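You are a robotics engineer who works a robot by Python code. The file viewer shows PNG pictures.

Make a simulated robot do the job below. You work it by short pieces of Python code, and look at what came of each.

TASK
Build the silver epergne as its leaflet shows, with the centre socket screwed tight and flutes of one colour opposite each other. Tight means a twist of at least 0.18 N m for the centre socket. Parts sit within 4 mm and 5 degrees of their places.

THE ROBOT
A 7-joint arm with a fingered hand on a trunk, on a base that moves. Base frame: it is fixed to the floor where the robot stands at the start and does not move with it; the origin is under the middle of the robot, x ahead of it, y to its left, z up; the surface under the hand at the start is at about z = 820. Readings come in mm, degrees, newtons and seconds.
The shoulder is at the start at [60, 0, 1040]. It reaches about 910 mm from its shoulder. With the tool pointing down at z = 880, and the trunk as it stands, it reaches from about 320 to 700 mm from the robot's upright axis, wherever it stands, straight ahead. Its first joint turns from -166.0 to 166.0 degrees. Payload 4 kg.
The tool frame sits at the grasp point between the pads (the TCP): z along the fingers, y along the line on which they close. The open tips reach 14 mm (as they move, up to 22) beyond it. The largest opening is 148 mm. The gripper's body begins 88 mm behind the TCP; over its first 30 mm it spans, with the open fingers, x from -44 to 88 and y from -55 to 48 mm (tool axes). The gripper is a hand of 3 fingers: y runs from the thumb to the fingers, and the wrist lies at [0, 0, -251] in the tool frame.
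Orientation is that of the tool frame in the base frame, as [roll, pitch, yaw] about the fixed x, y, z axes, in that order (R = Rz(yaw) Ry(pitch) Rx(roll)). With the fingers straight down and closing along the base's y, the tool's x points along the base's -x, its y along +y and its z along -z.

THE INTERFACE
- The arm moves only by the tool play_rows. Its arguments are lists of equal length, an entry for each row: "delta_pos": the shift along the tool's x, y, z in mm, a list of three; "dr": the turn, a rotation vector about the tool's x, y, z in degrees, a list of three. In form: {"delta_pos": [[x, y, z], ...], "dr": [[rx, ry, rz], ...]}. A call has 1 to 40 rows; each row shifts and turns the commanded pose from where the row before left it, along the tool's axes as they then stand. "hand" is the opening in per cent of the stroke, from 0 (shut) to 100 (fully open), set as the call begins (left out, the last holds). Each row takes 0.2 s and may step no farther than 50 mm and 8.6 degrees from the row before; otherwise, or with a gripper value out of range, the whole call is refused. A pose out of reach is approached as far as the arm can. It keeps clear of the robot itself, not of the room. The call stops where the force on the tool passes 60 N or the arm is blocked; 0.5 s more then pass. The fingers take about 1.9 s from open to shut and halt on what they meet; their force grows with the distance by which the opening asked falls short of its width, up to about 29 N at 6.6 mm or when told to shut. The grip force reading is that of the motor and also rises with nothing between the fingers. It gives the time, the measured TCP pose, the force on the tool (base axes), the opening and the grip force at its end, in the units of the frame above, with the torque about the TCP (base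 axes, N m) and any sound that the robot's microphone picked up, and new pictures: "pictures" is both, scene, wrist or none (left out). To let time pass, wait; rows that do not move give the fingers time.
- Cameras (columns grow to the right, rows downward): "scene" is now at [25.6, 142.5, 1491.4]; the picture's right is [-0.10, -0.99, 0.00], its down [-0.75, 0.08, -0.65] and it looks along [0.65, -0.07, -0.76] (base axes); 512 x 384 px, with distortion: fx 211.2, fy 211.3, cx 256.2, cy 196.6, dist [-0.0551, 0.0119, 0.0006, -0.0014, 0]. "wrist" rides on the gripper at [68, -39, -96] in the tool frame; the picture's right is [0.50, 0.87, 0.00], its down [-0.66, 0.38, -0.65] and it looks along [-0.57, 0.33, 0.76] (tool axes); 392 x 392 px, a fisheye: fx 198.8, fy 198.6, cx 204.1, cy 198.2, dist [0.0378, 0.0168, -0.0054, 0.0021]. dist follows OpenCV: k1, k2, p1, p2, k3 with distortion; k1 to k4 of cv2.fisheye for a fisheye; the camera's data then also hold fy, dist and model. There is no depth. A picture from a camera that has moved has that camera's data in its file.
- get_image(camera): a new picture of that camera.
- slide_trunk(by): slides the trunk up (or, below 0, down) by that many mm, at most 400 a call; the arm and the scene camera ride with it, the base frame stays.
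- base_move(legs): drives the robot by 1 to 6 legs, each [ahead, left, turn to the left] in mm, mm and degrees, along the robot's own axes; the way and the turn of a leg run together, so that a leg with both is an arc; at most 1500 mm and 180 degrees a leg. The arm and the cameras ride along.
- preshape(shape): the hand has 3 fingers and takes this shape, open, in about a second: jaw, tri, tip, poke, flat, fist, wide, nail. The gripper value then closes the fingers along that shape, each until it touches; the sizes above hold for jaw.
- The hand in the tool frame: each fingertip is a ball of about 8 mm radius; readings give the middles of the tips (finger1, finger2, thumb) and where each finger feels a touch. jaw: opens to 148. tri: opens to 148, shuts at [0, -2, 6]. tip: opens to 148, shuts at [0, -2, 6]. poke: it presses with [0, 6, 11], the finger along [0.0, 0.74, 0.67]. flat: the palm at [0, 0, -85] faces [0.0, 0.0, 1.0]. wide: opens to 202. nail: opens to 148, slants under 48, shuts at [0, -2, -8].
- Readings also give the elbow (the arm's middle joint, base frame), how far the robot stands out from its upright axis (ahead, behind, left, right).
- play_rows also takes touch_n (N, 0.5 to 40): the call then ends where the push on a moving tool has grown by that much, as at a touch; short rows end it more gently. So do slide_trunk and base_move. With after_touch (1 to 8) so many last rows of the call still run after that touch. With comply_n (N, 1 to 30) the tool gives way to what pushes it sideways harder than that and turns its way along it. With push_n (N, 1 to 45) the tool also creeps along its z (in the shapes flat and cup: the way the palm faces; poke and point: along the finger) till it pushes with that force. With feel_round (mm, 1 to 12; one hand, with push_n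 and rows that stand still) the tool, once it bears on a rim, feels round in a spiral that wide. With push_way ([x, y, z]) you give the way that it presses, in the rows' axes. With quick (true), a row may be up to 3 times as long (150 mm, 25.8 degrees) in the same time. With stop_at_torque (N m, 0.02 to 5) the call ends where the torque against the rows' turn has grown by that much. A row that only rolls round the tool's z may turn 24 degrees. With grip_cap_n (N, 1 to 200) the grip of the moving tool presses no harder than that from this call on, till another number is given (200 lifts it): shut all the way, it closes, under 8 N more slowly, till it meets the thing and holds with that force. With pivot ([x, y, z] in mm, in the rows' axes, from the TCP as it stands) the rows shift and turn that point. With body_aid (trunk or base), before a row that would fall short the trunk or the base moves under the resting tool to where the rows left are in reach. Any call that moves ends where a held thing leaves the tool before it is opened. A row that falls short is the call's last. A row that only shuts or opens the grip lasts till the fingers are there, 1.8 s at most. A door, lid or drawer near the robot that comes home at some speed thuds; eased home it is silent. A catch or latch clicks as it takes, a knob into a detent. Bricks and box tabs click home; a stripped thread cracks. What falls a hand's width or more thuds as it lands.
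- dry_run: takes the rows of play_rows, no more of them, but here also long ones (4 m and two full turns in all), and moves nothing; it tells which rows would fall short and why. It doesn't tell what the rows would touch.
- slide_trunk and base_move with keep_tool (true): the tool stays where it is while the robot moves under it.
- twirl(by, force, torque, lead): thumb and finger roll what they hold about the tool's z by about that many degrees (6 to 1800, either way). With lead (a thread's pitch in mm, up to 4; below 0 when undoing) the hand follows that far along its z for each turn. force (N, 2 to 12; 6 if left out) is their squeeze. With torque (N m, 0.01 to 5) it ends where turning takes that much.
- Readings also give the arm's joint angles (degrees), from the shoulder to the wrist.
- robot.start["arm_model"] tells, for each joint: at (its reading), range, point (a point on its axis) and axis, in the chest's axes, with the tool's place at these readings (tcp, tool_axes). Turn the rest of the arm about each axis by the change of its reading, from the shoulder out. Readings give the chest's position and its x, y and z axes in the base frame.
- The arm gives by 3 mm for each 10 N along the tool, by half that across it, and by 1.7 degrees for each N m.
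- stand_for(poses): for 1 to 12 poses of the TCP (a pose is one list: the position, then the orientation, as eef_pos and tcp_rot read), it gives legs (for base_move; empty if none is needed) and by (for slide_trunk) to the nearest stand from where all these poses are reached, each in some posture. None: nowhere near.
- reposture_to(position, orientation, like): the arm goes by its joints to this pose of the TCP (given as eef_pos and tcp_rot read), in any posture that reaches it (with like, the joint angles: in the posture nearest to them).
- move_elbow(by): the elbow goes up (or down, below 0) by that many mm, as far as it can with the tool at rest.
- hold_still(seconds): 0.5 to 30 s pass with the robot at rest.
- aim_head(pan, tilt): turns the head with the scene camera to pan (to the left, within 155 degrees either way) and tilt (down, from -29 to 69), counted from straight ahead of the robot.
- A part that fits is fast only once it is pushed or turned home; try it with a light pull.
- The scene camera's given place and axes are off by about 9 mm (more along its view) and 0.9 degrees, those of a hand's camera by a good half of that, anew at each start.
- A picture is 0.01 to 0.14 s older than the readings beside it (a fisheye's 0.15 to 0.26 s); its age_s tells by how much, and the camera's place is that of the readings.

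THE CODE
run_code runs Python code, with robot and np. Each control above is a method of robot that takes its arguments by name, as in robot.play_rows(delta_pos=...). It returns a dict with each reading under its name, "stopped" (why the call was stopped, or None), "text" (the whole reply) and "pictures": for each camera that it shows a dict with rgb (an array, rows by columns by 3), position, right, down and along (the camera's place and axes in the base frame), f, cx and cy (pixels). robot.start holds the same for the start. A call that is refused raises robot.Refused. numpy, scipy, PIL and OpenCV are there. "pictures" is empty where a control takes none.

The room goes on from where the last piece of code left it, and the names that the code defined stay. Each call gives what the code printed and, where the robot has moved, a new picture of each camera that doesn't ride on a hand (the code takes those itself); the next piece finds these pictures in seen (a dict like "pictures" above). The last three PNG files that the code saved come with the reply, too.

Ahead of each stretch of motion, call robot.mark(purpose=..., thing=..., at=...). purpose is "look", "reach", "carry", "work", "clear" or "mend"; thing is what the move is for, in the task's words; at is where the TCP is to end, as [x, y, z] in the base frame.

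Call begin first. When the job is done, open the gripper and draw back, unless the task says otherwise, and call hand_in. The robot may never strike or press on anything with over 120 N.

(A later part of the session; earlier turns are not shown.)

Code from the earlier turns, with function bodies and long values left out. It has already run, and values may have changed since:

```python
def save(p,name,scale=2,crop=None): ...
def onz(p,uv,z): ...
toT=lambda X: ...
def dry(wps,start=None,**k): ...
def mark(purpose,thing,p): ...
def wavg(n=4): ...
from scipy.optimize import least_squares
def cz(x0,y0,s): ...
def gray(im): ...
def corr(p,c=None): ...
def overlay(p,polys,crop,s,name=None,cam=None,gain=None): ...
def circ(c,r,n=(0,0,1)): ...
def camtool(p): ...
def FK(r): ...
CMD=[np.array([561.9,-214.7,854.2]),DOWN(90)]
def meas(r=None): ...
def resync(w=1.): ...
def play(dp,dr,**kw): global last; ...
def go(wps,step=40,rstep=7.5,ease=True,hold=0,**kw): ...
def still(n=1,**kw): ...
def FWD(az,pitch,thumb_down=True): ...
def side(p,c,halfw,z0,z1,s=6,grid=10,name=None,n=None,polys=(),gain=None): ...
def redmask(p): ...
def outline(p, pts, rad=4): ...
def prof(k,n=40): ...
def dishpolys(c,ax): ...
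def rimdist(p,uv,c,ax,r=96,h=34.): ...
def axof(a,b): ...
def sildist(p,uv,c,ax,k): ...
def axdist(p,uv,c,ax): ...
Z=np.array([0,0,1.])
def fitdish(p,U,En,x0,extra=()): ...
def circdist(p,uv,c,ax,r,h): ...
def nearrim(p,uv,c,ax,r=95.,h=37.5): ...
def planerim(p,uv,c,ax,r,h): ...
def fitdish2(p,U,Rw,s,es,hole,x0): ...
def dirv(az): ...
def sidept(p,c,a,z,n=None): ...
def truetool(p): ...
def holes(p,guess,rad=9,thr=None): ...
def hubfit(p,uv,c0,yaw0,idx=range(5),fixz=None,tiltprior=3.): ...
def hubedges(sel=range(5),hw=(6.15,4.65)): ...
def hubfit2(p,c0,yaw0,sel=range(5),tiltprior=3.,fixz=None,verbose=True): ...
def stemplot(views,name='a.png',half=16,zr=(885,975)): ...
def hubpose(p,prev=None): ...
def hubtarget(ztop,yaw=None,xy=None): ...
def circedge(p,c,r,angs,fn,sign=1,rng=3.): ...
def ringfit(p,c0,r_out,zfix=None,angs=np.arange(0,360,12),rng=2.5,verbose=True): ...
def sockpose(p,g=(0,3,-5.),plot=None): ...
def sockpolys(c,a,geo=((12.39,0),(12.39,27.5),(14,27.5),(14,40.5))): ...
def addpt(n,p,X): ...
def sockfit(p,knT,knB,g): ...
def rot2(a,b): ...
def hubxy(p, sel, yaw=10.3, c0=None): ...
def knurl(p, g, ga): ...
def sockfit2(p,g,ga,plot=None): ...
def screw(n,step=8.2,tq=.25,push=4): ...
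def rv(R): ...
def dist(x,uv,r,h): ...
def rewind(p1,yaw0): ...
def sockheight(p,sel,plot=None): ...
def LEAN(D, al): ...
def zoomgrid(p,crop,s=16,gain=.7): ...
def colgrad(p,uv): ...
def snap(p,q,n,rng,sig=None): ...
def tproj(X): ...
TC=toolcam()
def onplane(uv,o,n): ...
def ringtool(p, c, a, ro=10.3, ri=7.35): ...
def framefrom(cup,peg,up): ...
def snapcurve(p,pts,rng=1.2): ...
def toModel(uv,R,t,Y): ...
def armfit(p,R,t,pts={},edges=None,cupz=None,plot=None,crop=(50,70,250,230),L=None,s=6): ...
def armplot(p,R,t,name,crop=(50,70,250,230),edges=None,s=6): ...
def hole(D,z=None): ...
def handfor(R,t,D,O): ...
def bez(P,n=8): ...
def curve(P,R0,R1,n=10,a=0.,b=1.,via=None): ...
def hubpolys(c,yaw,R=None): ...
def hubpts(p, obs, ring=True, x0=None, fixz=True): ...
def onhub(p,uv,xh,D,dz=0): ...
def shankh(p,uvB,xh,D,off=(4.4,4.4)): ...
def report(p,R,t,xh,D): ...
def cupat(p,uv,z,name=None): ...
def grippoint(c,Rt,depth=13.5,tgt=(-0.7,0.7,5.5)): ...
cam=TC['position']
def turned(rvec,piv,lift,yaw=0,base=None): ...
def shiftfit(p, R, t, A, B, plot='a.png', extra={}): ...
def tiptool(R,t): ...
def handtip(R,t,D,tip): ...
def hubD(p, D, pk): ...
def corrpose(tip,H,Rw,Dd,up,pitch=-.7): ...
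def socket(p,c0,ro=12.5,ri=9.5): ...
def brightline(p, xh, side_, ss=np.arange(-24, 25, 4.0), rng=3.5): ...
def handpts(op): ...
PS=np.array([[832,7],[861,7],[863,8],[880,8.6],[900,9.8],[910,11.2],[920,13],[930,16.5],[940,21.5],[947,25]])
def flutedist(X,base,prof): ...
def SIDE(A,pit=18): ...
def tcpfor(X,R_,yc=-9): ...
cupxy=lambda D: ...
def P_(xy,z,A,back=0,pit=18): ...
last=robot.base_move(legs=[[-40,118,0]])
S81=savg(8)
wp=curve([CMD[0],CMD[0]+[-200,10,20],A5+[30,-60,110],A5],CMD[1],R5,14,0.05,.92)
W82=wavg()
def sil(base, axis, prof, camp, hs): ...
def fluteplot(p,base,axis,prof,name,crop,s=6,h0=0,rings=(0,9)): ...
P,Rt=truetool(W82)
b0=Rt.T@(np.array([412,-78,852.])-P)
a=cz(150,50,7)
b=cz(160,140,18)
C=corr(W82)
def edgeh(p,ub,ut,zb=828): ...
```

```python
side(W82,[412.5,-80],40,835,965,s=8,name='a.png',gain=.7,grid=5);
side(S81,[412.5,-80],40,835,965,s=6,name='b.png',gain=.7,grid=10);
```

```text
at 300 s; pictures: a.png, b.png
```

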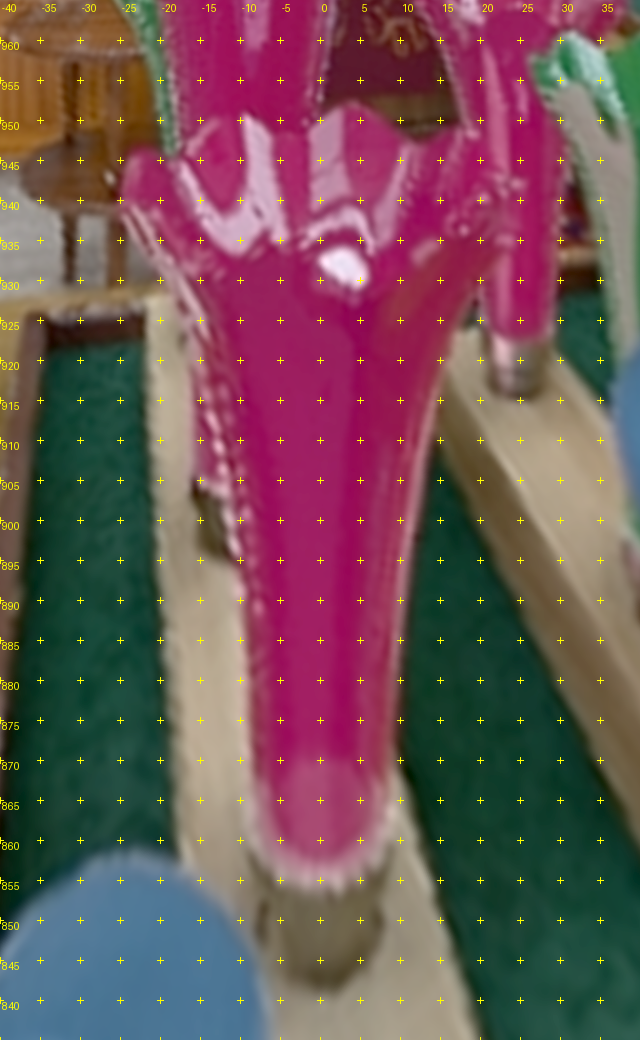

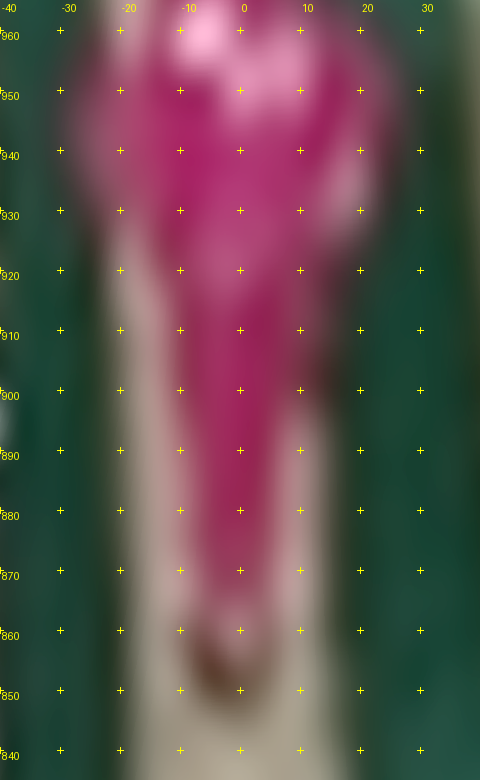

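```python
PS=np.array([[834,7],[859.9,7],[860,8.8],[865,9.0],[872,9.2],[882,9.6],[892,10.3],[902,11.5],[912,13.2],[922,15.7],[932,19.5],[942,24],[945,26]])  # rack top taken as 852
for zg in (880,884,888):
  for pit in (18,21):
    for yc,op in ((-9,34),(-11,37)):
        R_=SIDE(90,pit); G_=np.array([0,0,zg])-R_@[0,yc,5.5]; HP=handpts(op)
        cl=[min(flutedist(G_+R_@(c_+[0,0,-b_]),np.zeros(2),PS)-r for c_,r in F for b_ in (0,5,10,15)) for F in HP]
        rk=min(np.hypot(max((G_+R_@c_)[0]-15,0),max((G_+R_@c_)[2]-852,0))-r for c_,r in HP[1])
        print(zg,pit,yc,op,np.round(cl,1),'rack',round(rk,1),'lowest',round(min((G_+R_@c_)[2]-r for c_,r in HP[1])))
print(P,meas()[0],CMD[0])
```

```text
880 18 -9 34 [ 4.5 11.9  6.5] rack 2.8 lowest 836
880 18 -11 37 [ 7.  15.3  7. ] rack 5.8 lowest 835
880 21 -9 34 [ 4.3 12.2  6.5] rack 2.8 lowest 838
880 21 -11 37 [ 6.8 15.7  7. ] rack 5.8 lowest 836
884 18 -9 34 [ 3.6 10.8  6.2] rack 3.6 lowest 840
884 18 -11 37 [ 6.  14.1  6.8] rack 6.0 lowest 839
884 21 -9 34 [ 3.3 11.2  6.2] rack 3.8 lowest 842
884 21 -11 37 [ 5.3 14.5  6.8] rack 6.1 lowest 840
888 18 -9 34 [ 2.5 10.4  6. ] rack 5.6 lowest 844
888 18 -11 37 [ 4.2 13.5  6.5] rack 7.3 lowest 843
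888 21 -9 34 [ 1.7 10.9  6. ] rack 5.9 lowest 846
888 21 -11 37 [ 3.4 14.   6.5] rack 7.5 lowest 844
[ 420.981 -139.304  906.188] [ 420.171 -139.503  906.622] [ 421.    -140.294  907.241]
at 300 s; pictures: none, as the robot has not moved
```

```python
R5=SIDE(90,20); G5=CMD[0]+(tcpfor([412.8,-80,882],R5,-10.5)-P)
print(G5)
go([(G5-R5[:,2]*32,R5),(G5,R5)],step=11,touch_n=3,hand=36,pictures='none')
W83=wavg(); P,Rt=truetool(W83); b0=Rt.T@(np.array([412.5,-80,850.])-P)
fluteplot(W83,b0,Rt.T@Z,PS,'a.png',(120,50,300,240),s=6); save(W83,'w.png',2)
```

```text
[423.319 -86.158 884.933]
t 302.8 stopped: None | pT [422.101 -85.943 883.2  ] z [0.0, 0.94, -0.342] yaw -0.0 | F_T [ 1.208 -0.813  0.1  ] M [0.0, 0.0, -0.01] gap 54.0 grip 0.1
    {'shape': 'jaw', 'fingertips': [[29.8, 16.3, 4.4], [-30.6, 17.4, 6.1], [0.8, -35.4, 5.3]], 'joint angles': [32.5, 84.1, 56.4, 102.4, 4.9, -61.7, 28.7], "joints allow a turn about the tool's z of": [180.0, -360.0]}
    cmd [423.319 -86.158 884.933] meas-cmd [-0.871 -0.075 -1.351] [-0.05, 0.01, -0.05]
at 303 s; pictures: scene, a.png, w.png
```

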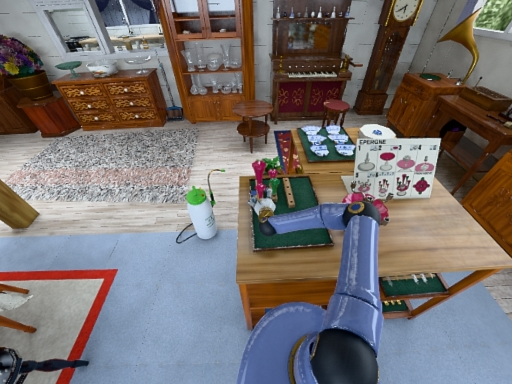

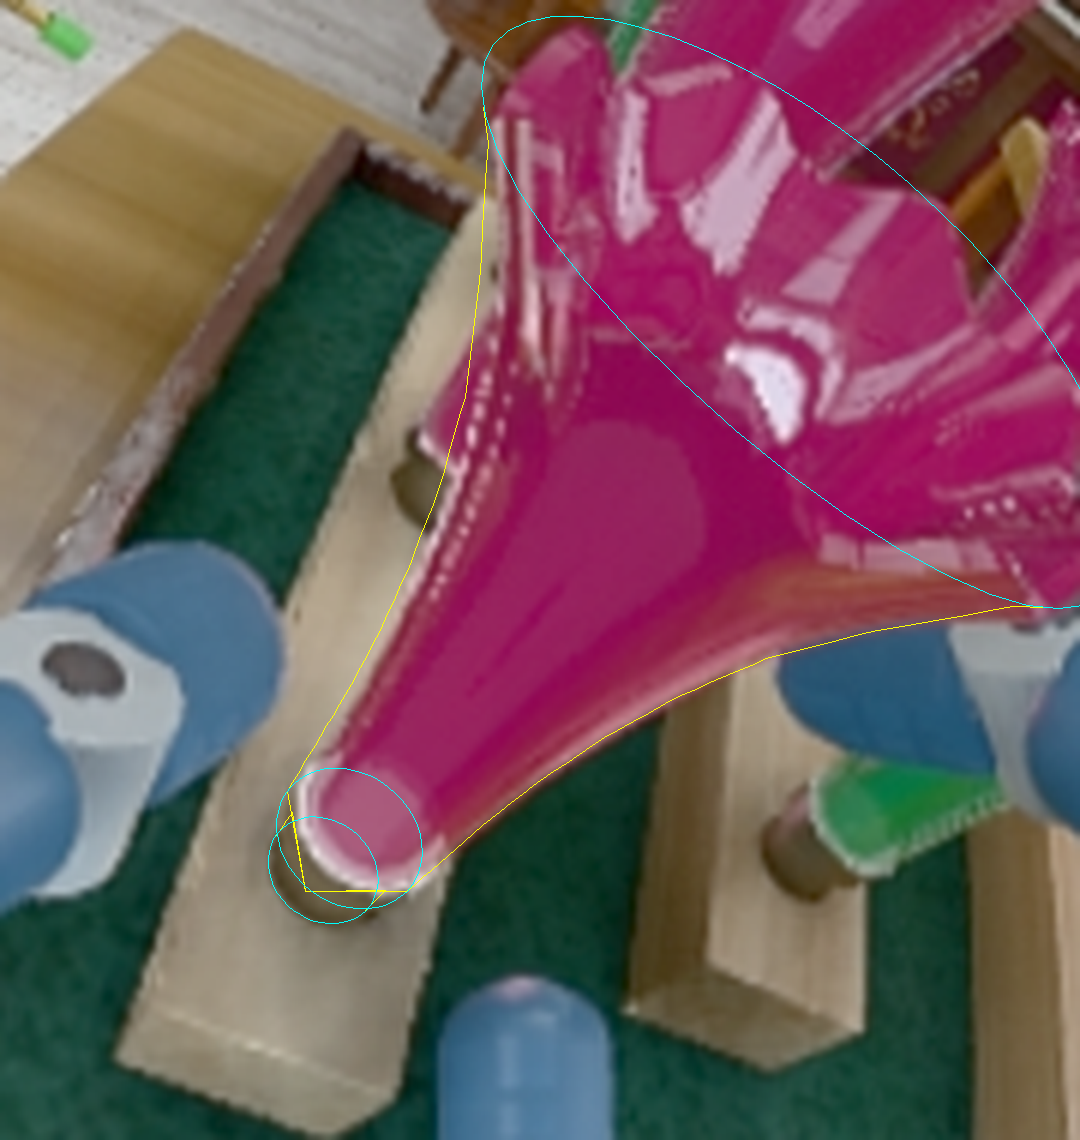

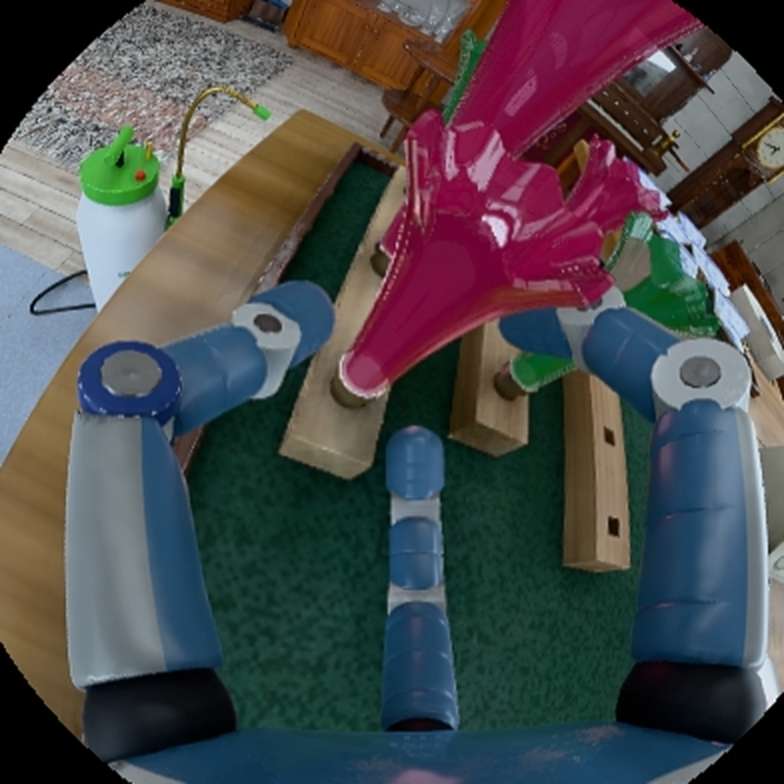

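```python
def edgepts(p,base,axis,prof,hs,rng=3.):
    L,R_=sil(base,axis,prof,cam,hs); out=[]
    for S_,O_ in ((L,R_),(R_,L)):
        q=tproj(S_); tt=np.gradient(q,axis=0); tt/=np.linalg.norm(tt,axis=1)[:,None]; n=tt[:,::-1]*[1,-1]; n*=np.sign((n*(q-tproj(O_))).sum(1))[:,None]
        e,g=snap(p,q,n,rng); out.append((e,n,g,((e-q)*n).sum(1)))
    return out
hs=np.arange(16,72,4.)
for p_ in (W82,W83):
    P,Rt=truetool(p_); b0=Rt.T@(np.array([412.5,-80,850.])-P); o=edgepts(p_,b0,Rt.T@Z,PS,hs)
    for e,n,g,dv in o: print(np.round(dv,1))
ax=Rt.T@Z; print('stem at the tips',b0+ax*(-b0[0]/ax[0]),'h',-b0[0]/ax[0])
side(W83,[412.5,-80],35,835,955,s=8,name='a.png',gain=.7,grid=5);
```

```text
[-1.  -0.8 -0.7 -0.8 -0.8 -0.8 -0.8 -1.   0.   0.3 -1.6 -0.4 -0.5  1.1]
[ 1.9  0.8  0.   0.2  0.3  0.2  0.5  0.3  0.3  0.4  0.6  0.2  0.1 -0.2]
[-0.5 -1.4 -2.4 -1.8 -2.2 -1.8 -2.  -2.3 -2.4 -2.7 -1.6 -1.  -2.  -1.9]
[ 0.9  1.2  0.3  0.2  0.4  0.3  0.2  0.   0.5  0.2  0.2  0.  -0.5  0.1]
stem at the tips [  0.    -10.426   8.097] h 30.30003857405999
at 303 s; pictures: a.png
```

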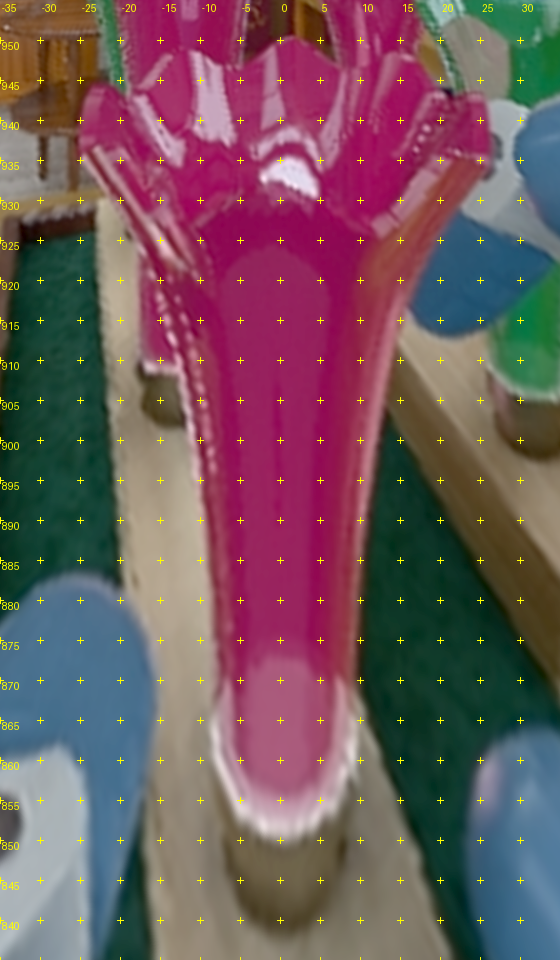

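```python
sh=np.array([1.0,-1.6,2.6])
play([list(sh/2)]*2+[[0,0,0]]*10,[[0,0,0]]*12,hand=0,grip_cap_n=9,pictures='none')
W84=wavg(); b84=b0-sh+[0,.3,0]; fluteplot(W84,b84,ax,PS,'a.png',(120,50,300,240),s=6); save(W84,'w.png',2)
```

```text
t 305.6 stopped: None | pT [421.217 -81.87  883.8  ] z [-0.0, 0.939, -0.344] yaw -0.0 | F_T [-1.16  -1.305 -0.4  ] M [0.0, 0.01, 0.01] gap 23.1 grip 8.8
    {'mean force': [-0.42, -0.05, -0.01], 'shape': 'jaw', 'fingertips': [[9.6, 9.0, 4.1], [-10.7, 6.4, 4.3], [-0.1, -23.1, 6.4]], 'touch': [[10.5, 2.1, 1.8], [-9.3, 2.1, 5.7], [0.6, -18.7, 5.0]], 'joint angles': [32.1, 84.1, 56.5, 101.6, 5.1, -61.2, 28.6], "joints allow a turn about the tool's z of": [180.0, -360.0]}
    cmd [421.719 -83.373 884.984] meas-cmd [-0.565  0.905 -0.549] [-0.06, 0.04, -0.01]
at 306 s; pictures: scene, a.png, w.png
```

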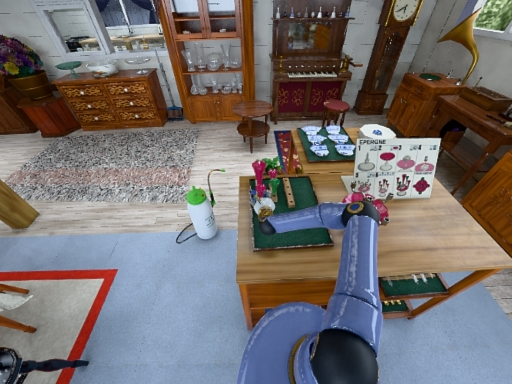

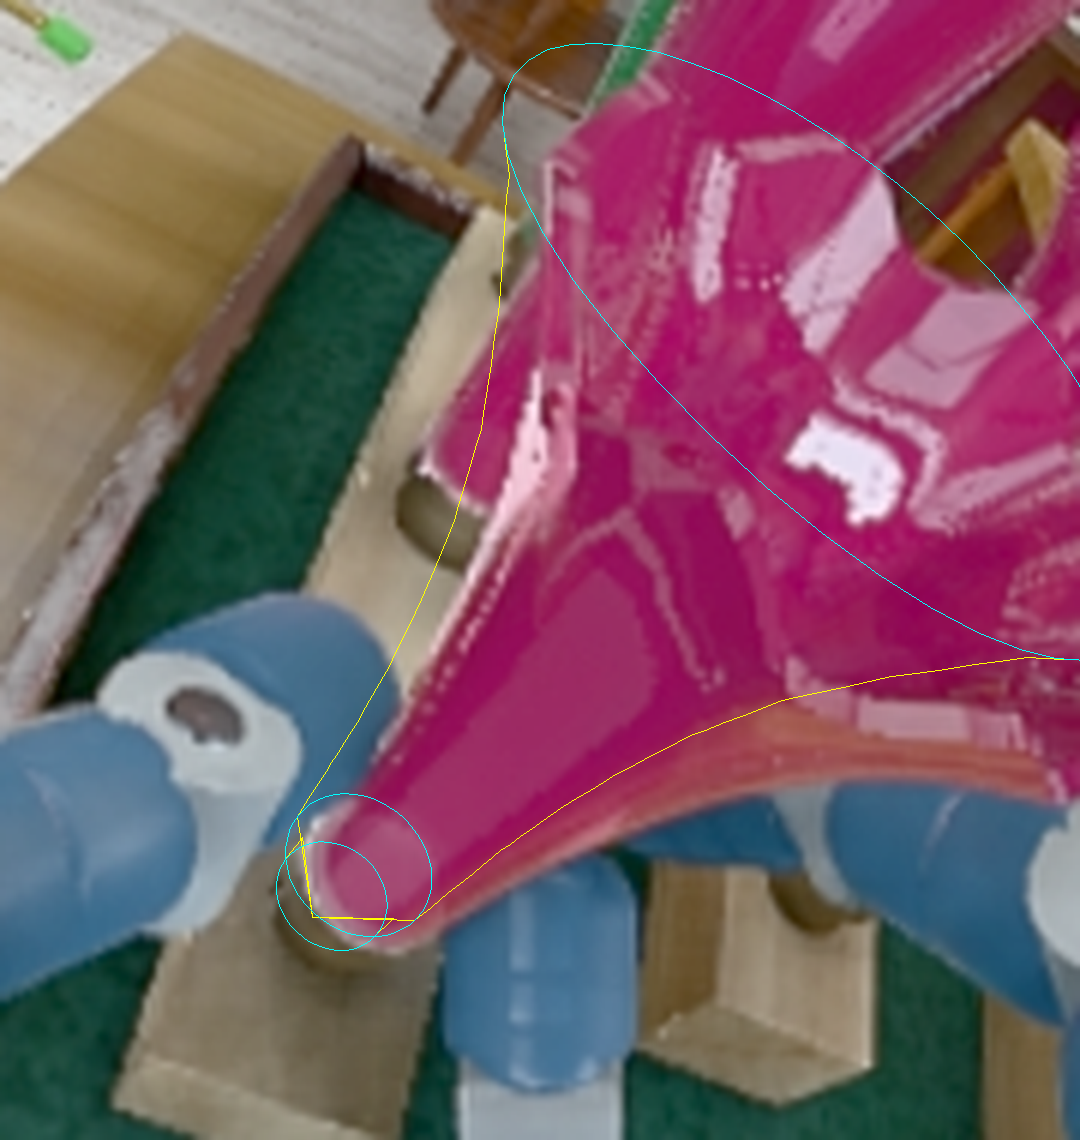

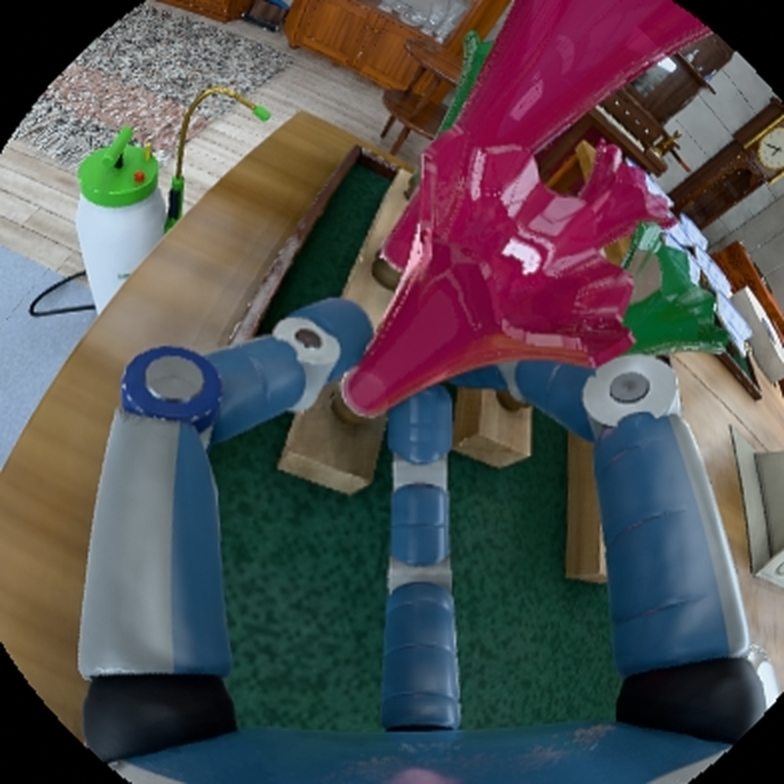

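```python
PS[:,1]-=np.where(PS[:,0]>=860,0.45,0)
def flutefit(p,base,axis,prof,hs=np.arange(16,74,3.),extra=None,prior=None,name=None,crop=(120,60,330,260),rings=(0,9),h0=10,sides=(1,1),rngs=(9,5,2.5,2)):
    base=np.array(base,float); axis=np.array(axis,float)/np.linalg.norm(axis); g0=base+30*axis
    for it,rng in enumerate(rngs):
        ob=edgepts(p,base,axis,prof,hs,rng); bi,ai=base.copy(),axis.copy(); e1=np.cross(ai,[0,0,1.]); e1/=np.linalg.norm(e1); e2=np.cross(ai,e1)
        def pose(x): a=ai+np.radians(x[3])*e1+np.radians(x[4])*e2; a/=np.linalg.norm(a); return bi+30*ai+x[:3]-30*a,a
        def fun(x):
            b_,a_=pose(x); o=[]
            for S_,(e,n,g,_),sw in zip(sil(b_,a_,prof,cam,hs),ob,sides): o.append(((tproj(S_)-e)*n).sum(1)*np.clip(g/np.percentile(g,60),0,1)*sw/.6)
            if extra: o.append(extra(b_,a_))
            o.append((b_+30*a_-g0)/(prior or 3.))
            return np.concatenate(o)
        o=least_squares(fun,np.zeros(5),loss='cauchy' if it else 'soft_l1'); base,axis=pose(o.x)
    print('base',base,'axis',axis,'at tips',base-axis*base[0]/axis[0],'rms',round(np.sqrt(np.mean(o.fun**2)),2))
    if name: fluteplot(p,base,axis,prof,name,crop,s=5,h0=h0,rings=rings)
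    return base,axis
def ringres(uvs,h,r,sig=.4):
    # picked pixels that lie on the ring of radius r at height h
    def f(b_,a_):
        c_=b_+h*a_; return (np.linalg.norm(onplane(np.array(uvs),c_,a_)-c_,axis=1)-r)/sig
    return f
P,Rt=truetool(W84); a=cz(120,50,6)
hole84=[a(277,890),a(283,925),a(310,960),a(345,972),a(375,962)]
ex=lambda b_,a_:np.r_[ringres(hole84,0,7.3)(b_,a_),((P+Rt@b_)[2]-850)/.5]
a0=ax+[0,.08,-.06]
b84f,a84=flutefit(W84,b84,a0,PS,extra=ex,name='a.png'); print('world axis',Rt@a84,np.degrees(np.arcsin((Rt@a84)[:2])))
```

```text
base [-30.434  -6.897  14.349] axis [ 0.916  0.011 -0.402] at tips [ 0.    -6.531  0.998] rms 0.66
world axis [ 0.012 -0.065  0.998] [ 0.712 -3.727]
at 306 s; pictures: a.png
```

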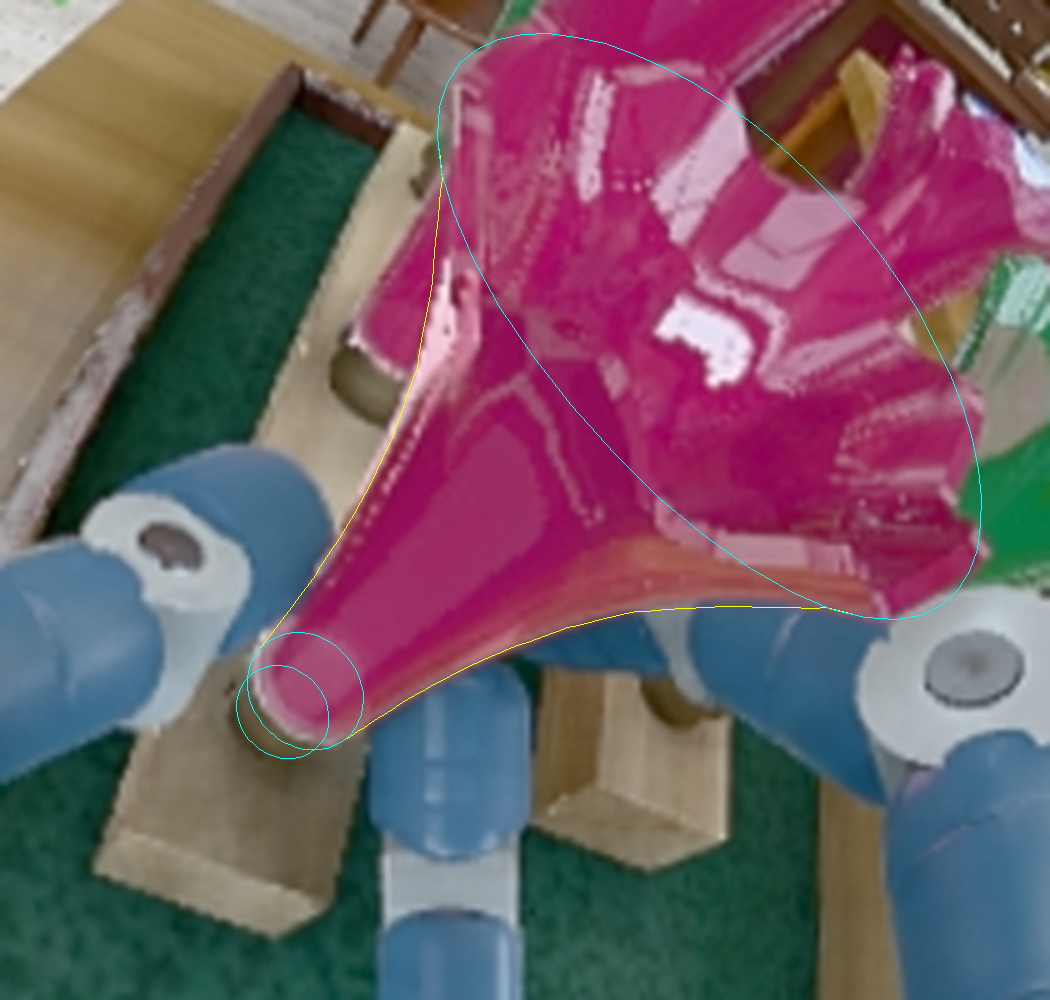

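```python
mark('mend','seat the first red flute better between the tips',CMD[0]+CMD[1]@[0,1.5,-3.8])
sh=np.array([.8,1.6,-3.8])
play([[0,0,0]]*2+[list(sh/2)]*2,[[0,0,0]]*4,hand=29,pictures='none')
W85=wavg()
P,Rt=truetool(W85); b85,a85=flutefit(W85,b84f-sh,(a84+ax)/2,PS,extra=lambda b_,a_:[((P+Rt@b_)[2]-850)/.5,*((b_-(b84f-sh))/1.)],name='a.png'); print('world axis',np.degrees(np.arcsin((Rt@a85)[:2])))
```

```text
t 307.6 stopped: None | pT [422.479 -85.75  887.2  ] z [0.0, 0.94, -0.342] yaw -0.0 | F_T [0.345 0.414 0.3  ] M [0.01, -0.01, -0.02] gap 43.3 grip 0.0
    {'shape': 'jaw', 'fingertips': [[25.5, 14.4, 5.9], [-25.6, 14.6, 5.7], [0.3, -28.1, 6.0]], 'joint angles': [32.6, 83.7, 56.5, 102.5, 5.1, -61.5, 28.7], "joints allow a turn about the tool's z of": [180.0, -360.0]}
    cmd [423.319 -86.67  887.035] meas-cmd [-0.419  0.894  0.174] [0.0, 0.01, -0.02]
base [-32.594  -8.577  17.955] axis [ 0.944 -0.002 -0.331] at tips [ 0.    -8.636  6.54 ] rms 0.44
world axis [0.028 0.559]
at 308 s; pictures: scene, a.png
```

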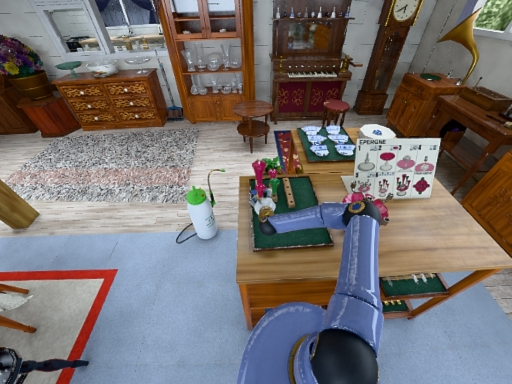

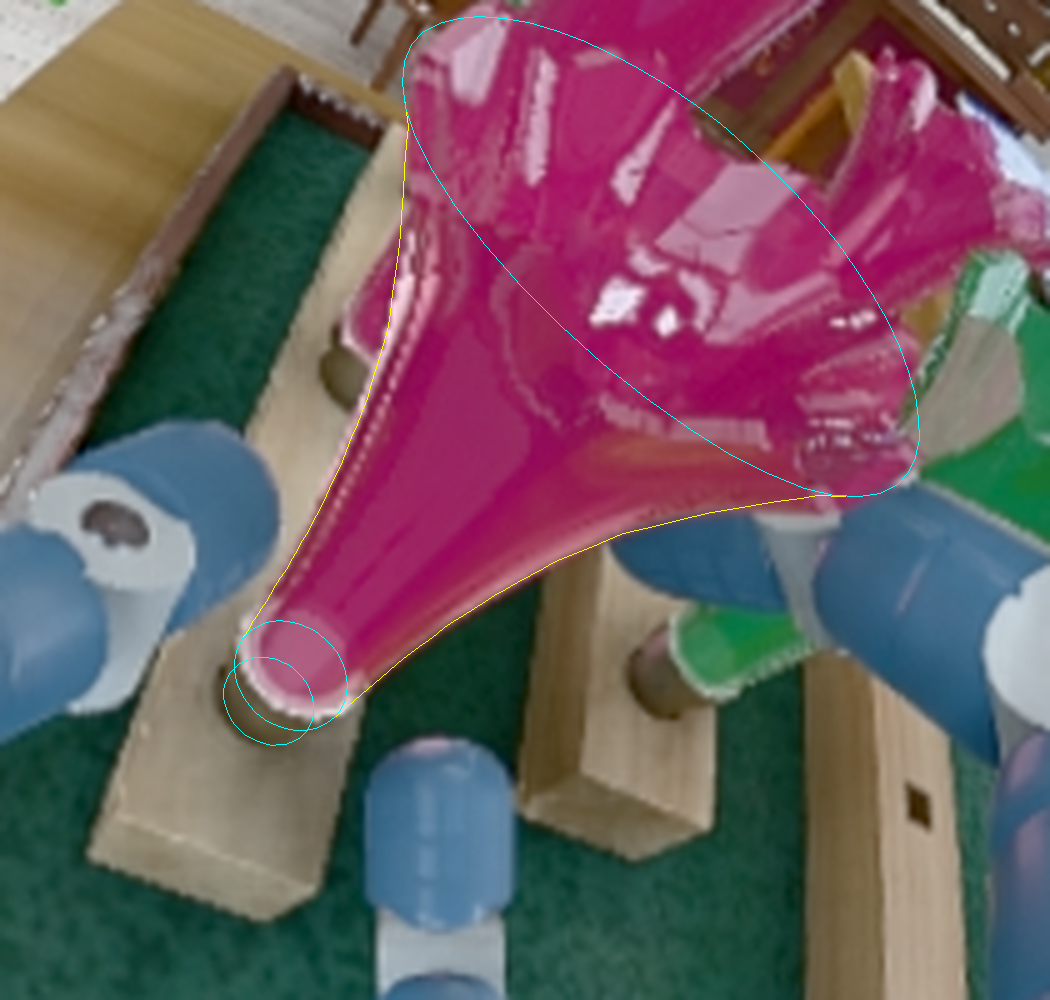

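```python
mark('reach','first red flute',CMD[0])
sh=np.array([.3,.5,-.9])
play([list(sh)]+[[0,0,0]]*10,[[0,0,0]]*11,hand=0,grip_cap_n=9,pictures='none')
W86=wavg()
P,Rt=truetool(W86); b86,a86=flutefit(W86,b85-sh,a85+[0,.01,-.04],PS,extra=lambda b_,a_:[((P+Rt@b_)[2]-850)/.5,*((b_-(b85-sh))/1.)],name='a.png'); print('world axis',np.degrees(np.arcsin((Rt@a86)[:2])))
```

```text
t 310.0 stopped: None | pT [422.196 -85.974 887.5  ] z [-0.002, 0.94, -0.342] yaw 0.1 | F_T [-0.347 -0.098 -0.1  ] M [-0.0, -0.01, 0.01] gap 22.7 grip 8.7
    {'mean force': [-0.3, -0.19, 0.09], 'shape': 'jaw', 'fingertips': [[8.1, 6.8, 4.6], [-6.7, 5.1, 4.2], [-0.1, -25.5, 6.1]], 'touch': [[6.9, 1.3, 2.7], [-4.5, 0.1, 5.7], [0.9, -21.9, 7.3]], 'joint angles': [32.7, 83.5, 56.6, 103.0, 5.2, -61.7, 28.7], "joints allow a turn about the tool's z of": [180.0, -360.0]}
    cmd [423.819 -87.413 887.625] meas-cmd [-1.589  0.644  0.449] [-0.01, 0.06, 0.08]
base [-33.175  -9.179  18.592] axis [ 0.932  0.005 -0.362] at tips [ 0.    -8.994  5.693] rms 0.5
world axis [ 0.395 -1.278]
at 310 s; pictures: scene, a.png
```

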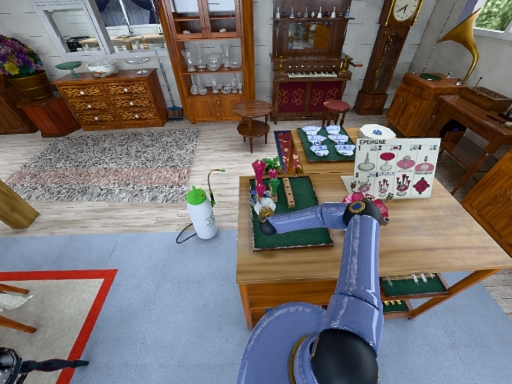

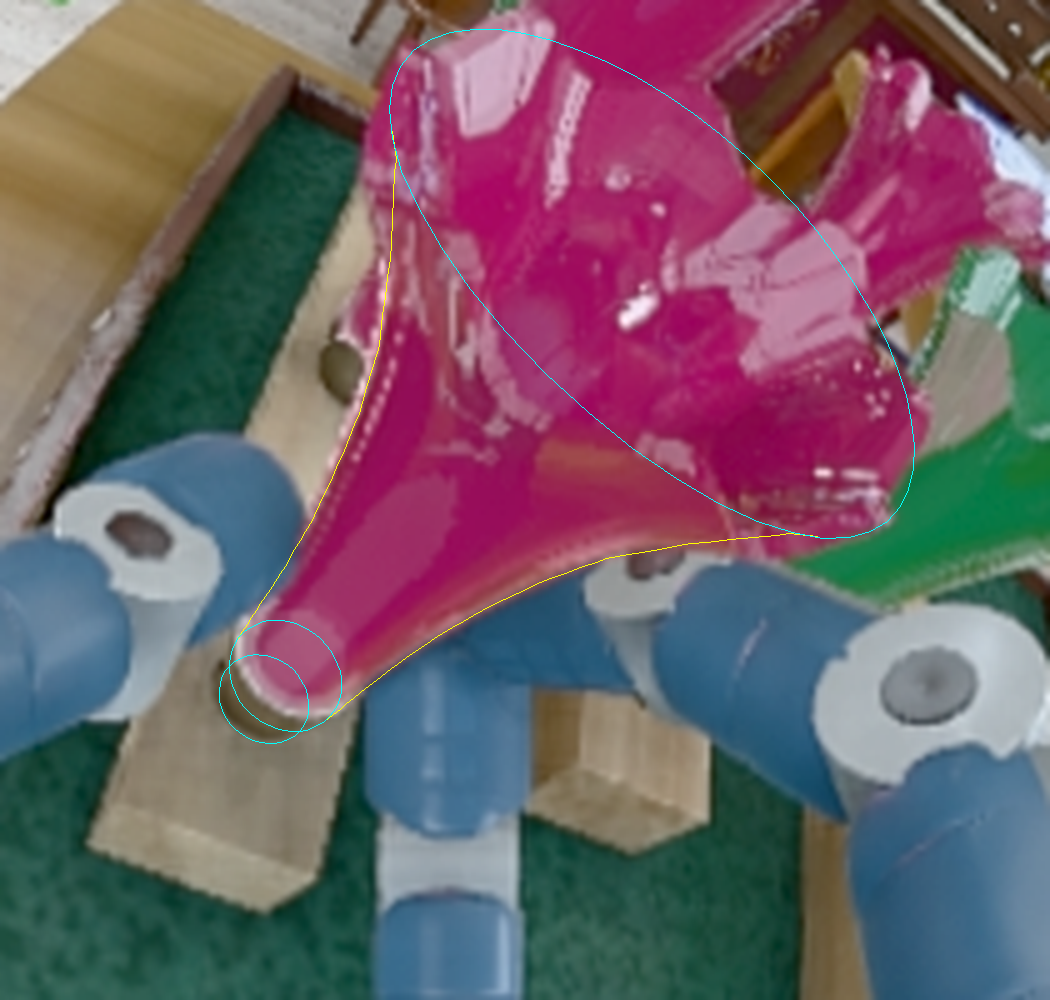

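```python
mark('carry','first red flute to the far cup',np.r_[cupxy(99.3),1015])
go([(CMD[0]+[0,0,38],None)],step=4.8,ease=False,touch_n=3.5,pictures='none')
W87=wavg(); b87,a87=flutefit(W87,b86,a86+[0,0,-.03],PS,name='a.png'); overlay(W87,[],(145,175,200,225),18,'b.png',gain=.6)
```

```text
t 312.0 stopped: None | pT [422.075 -86.67  924.5  ] z [0.0, 0.939, -0.344] yaw -0.0 | F_T [ 0.033 -0.221 -1.   ] M [0.01, 0.01, 0.01] gap 23.8 grip 9.4
    {'shape': 'jaw', 'fingertips': [[7.8, 4.6, 4.8], [-6.7, 3.6, 3.9], [0.1, -27.0, 6.1]], 'touch': [[7.7, 0.0, 3.6], [-5.4, -0.9, 6.8], [1.7, -21.6, 7.3]], 'joint angles': [34.0, 79.3, 59.5, 105.7, 9.8, -61.4, 26.4], "joints allow a turn about the tool's z of": [190.0, -360.0]}
    cmd [423.819 -87.413 925.625] meas-cmd [-1.748  0.435 -0.612] [-0.07, 0.01, -0.01]
base [-31.379  -8.85   20.661] axis [ 0.913 -0.024 -0.406] at tips [ 0.    -9.667  6.708] rms 0.55
at 312 s; pictures: scene, a.png, b.png
```

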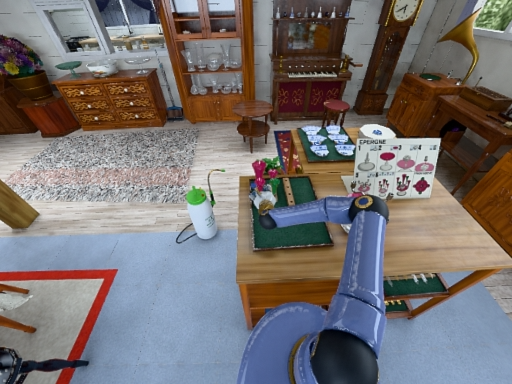

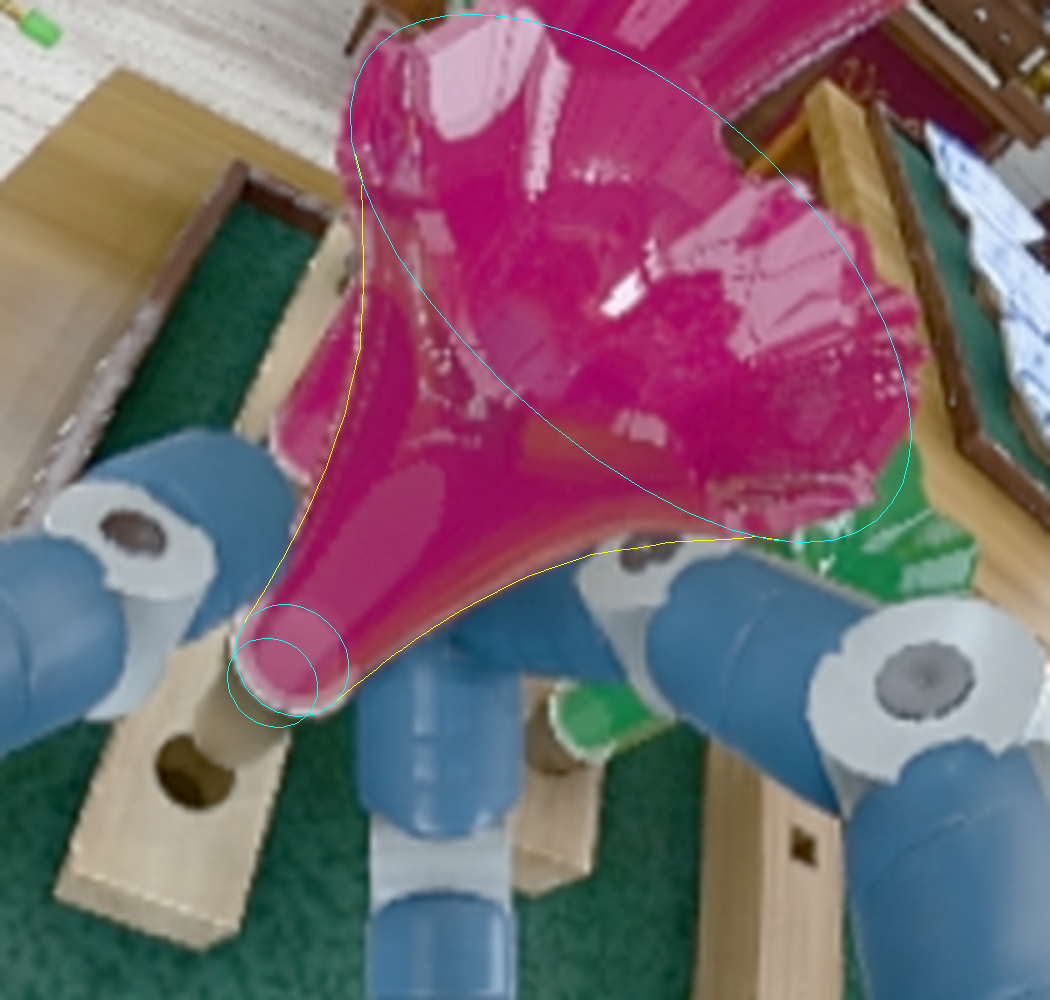

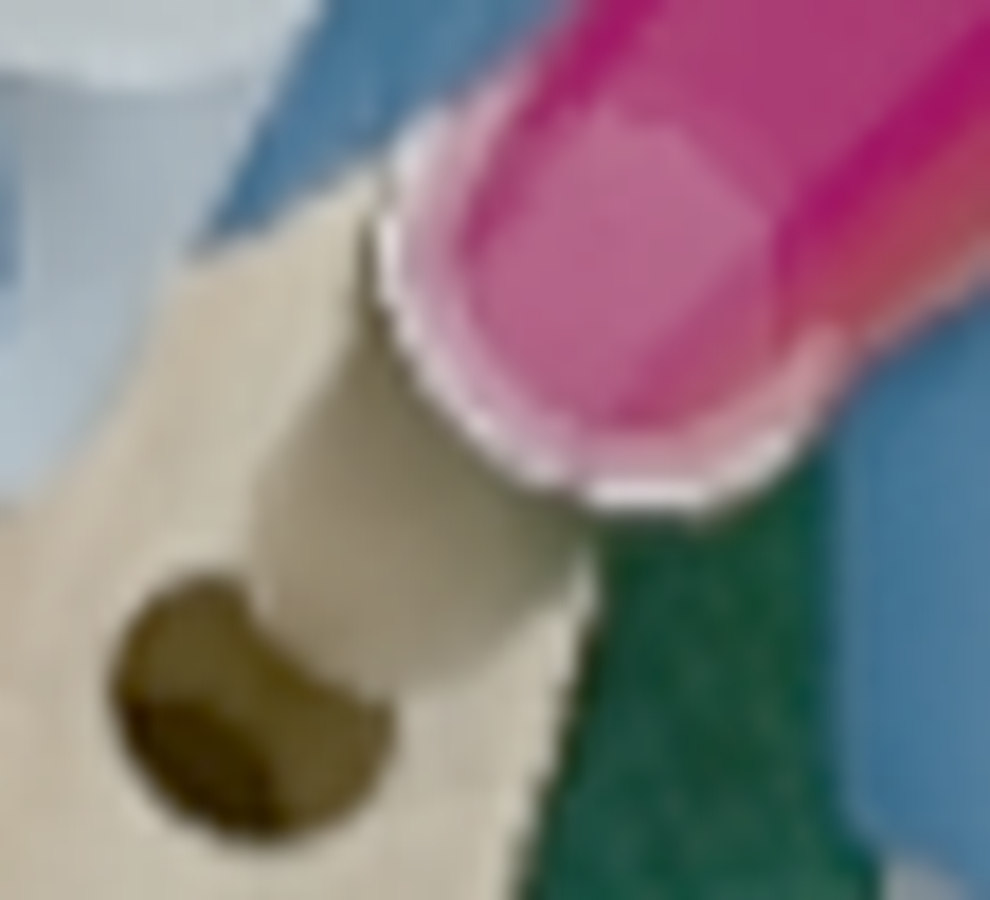

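```python
c=cz(145,175,18)
ring87=[c(*u) for u in [(378,215),(385,280),(410,350),(455,425),(520,480),(600,507),(700,512),(780,467),(825,405)]]
tip87=[c(*u) for u in [(246,530),(250,595),(290,650),(350,690),(420,697),(480,670)]]
b87,a87=flutefit(W87,b87,a87,PS,extra=lambda b_,a_:[(-b_[0]/a_[0]-35.3)/.3,((b_-a_*b_[0]/a_[0])[2]-5.7)/.7],rngs=(3,2,2))
for nm,U,x0 in (('glass foot',ring87,[9,8.6]),('tip',tip87,[-18,7])):
    o=least_squares(lambda x:ringres(U,x[0],x[1],1)(b87,a87),x0); print(nm,o.x,np.round(o.fun,2))
    def f(x):
        e1=np.cross(a87,[0,0,1.]); e1/=np.linalg.norm(e1); return ringres(U,x[0],x[1],1)(b87+e1*x[2],a87)
    o=least_squares(f,x0+[0]); print(nm,o.x,np.round(o.fun,2))
P,Rt=truetool(W87)
hole87=np.array([c(*u) for u in [(108,690),(135,610),(200,568),(130,775),(200,832),(280,848),(360,812),(396,745)]])
Q=toT(onz(corr(W87),hole87,850))[:,:2]; print('rack hole',least_squares(lambda x:np.linalg.norm(Q-x[:2],axis=1)-x[2],[412,-79,7]).x)
```

```text
base [-32.439  -8.746  20.761] axis [ 0.92  -0.022 -0.392] at tips [ 0.    -9.526  6.938] rms 0.64
glass foot [11.794  9.223] [ 0.69  0.23 -0.11 -0.06 -0.05 -0.26 -0.06 -0.2  -0.18]
glass foot [12.612  9.414  0.415] [ 0.24 -0.08 -0.25 -0.04  0.1  -0.02  0.2  -0.01 -0.13]
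tip [-20.83    6.541] [ 0.35  0.32 -0.1  -0.17 -0.21 -0.19]
tip [-19.949   6.72    0.386] [-0.05  0.12 -0.09  0.    0.02 -0.  ]
rack hole [413.153 -81.291   7.488]
at 312 s; pictures: none, as the robot has not moved
```

```python
HT,RTIP,HG,RG=-20.,6.8,12.5,9.3
def held(p,b,a,ringuv=None,tipuv=None,prof=PS,name='a.png',hgrip=None,hs=np.arange(18,74,3.),rngs=(6,3,2),sides=(1,1),dims=None,crop=(110,60,330,270)):
    HT_,RT_,HG_,RG_=dims or (HT,RTIP,HG,RG)
    def ex(b_,a_):
        o=[]
        if ringuv is not None: o.append(ringres(ringuv,HG_,RG_,.25)(b_,a_))
        if tipuv is not None: o.append(ringres(tipuv,HT_,RT_,.2)(b_,a_))
        g=b_-a_*b_[0]/a_[0]; o.append([(g[2]-5.8)/1.5])
        if hgrip: o.append([(-b_[0]/a_[0]-hgrip)/.7])
        return np.concatenate(o)
    b,a=flutefit(p,b,a,prof,hs=hs,extra=ex,rngs=rngs,sides=sides)
    if name:
        L,R_=sil(b,a,prof,cam,np.arange(14,prof[-1,0]-852,2.))
        overlay(p,[(L,'yellow'),(R_,'yellow'),(circ(b+HT_*a,RT_,a),'cyan'),(circ(b+HG_*a,RG_,a),'cyan'),(circ(b+(prof[-1,0]-852)*a,prof[-1,1],a),'cyan')],crop,5,name,cam=TC,gain=.7)
    print('h at tips',round(-b[0]/a[0],1)); return b,a
b87,a87=held(W87,b87,a87,ring87,tip87,hgrip=35.3)
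def handflute(b,a,A,tip,ht=None):
    R0=SIDE(A,20); R_=rot2(R0@a,Z)@R0; return np.array(tip)-R_@(b+(HT if ht is None else ht)*a),R_
AX=np.array([845.4,-235.2]); CZ=987.5
pE,RE=handflute(b87,a87,97,np.r_[cupxy(99.4),CZ+10]); print(pE,RE)
wp=curve([CMD[0],CMD[0]+[5,-70,70],pE+[-220,-70,45],pE+[-15,-5,45],pE],CMD[1],RE,16,0.1,.9)
for p_,R_ in wp: print(np.round(p_),np.round(p_+R_@(b87+HT*a87)))
d=dry(wp+[(pE-[0,0,38],RE)],start=CMD)
```

```text
base [-32.547  -9.027  20.892] axis [ 0.919 -0.017 -0.395] at tips [ 0.    -9.643  6.906] rms 0.51
h at tips 35.4
[ 838.067 -133.279 1055.489] [[-0.032  0.992 -0.118]
 [ 0.394  0.121  0.911]
 [ 0.919 -0.017 -0.395]]
[ 429. -104.  944.] [421. -95. 886.]
[ 442. -120.  963.] [ 434. -110.  905.]
[ 462. -133.  982.] [ 453. -124.  924.]
[ 487. -144. 1001.] [ 478. -135.  943.]
[ 517. -153. 1018.] [ 508. -144.  961.]
[ 550. -159. 1035.] [ 541. -151.  977.]
[ 586. -163. 1049.] [ 577. -155.  991.]
[ 624. -164. 1061.] [ 614. -157. 1003.]
[ 661. -163. 1070.] [ 651. -156. 1012.]
[ 698. -160. 1076.] [ 688. -154. 1018.]
[ 733. -156. 1080.] [ 723. -150. 1022.]
[ 765. -151. 1081.] [ 754. -145. 1023.]
[ 792. -145. 1078.] [ 782. -140. 1020.]
[ 814. -140. 1073.] [ 804. -135. 1015.]
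[ 830. -136. 1066.] [ 820. -131. 1008.]
[ 838. -133. 1055.] [ 828. -128.  998.]
15 rows: every row is in reach
fingertips at the last pose, as now bent (base frame): [[838.0, 141.0, 1024.0], [840.0, 135.0, 1010.0], [810.0, 127.0, 1016.0]]
at 312 s; pictures: scene, a.png
```

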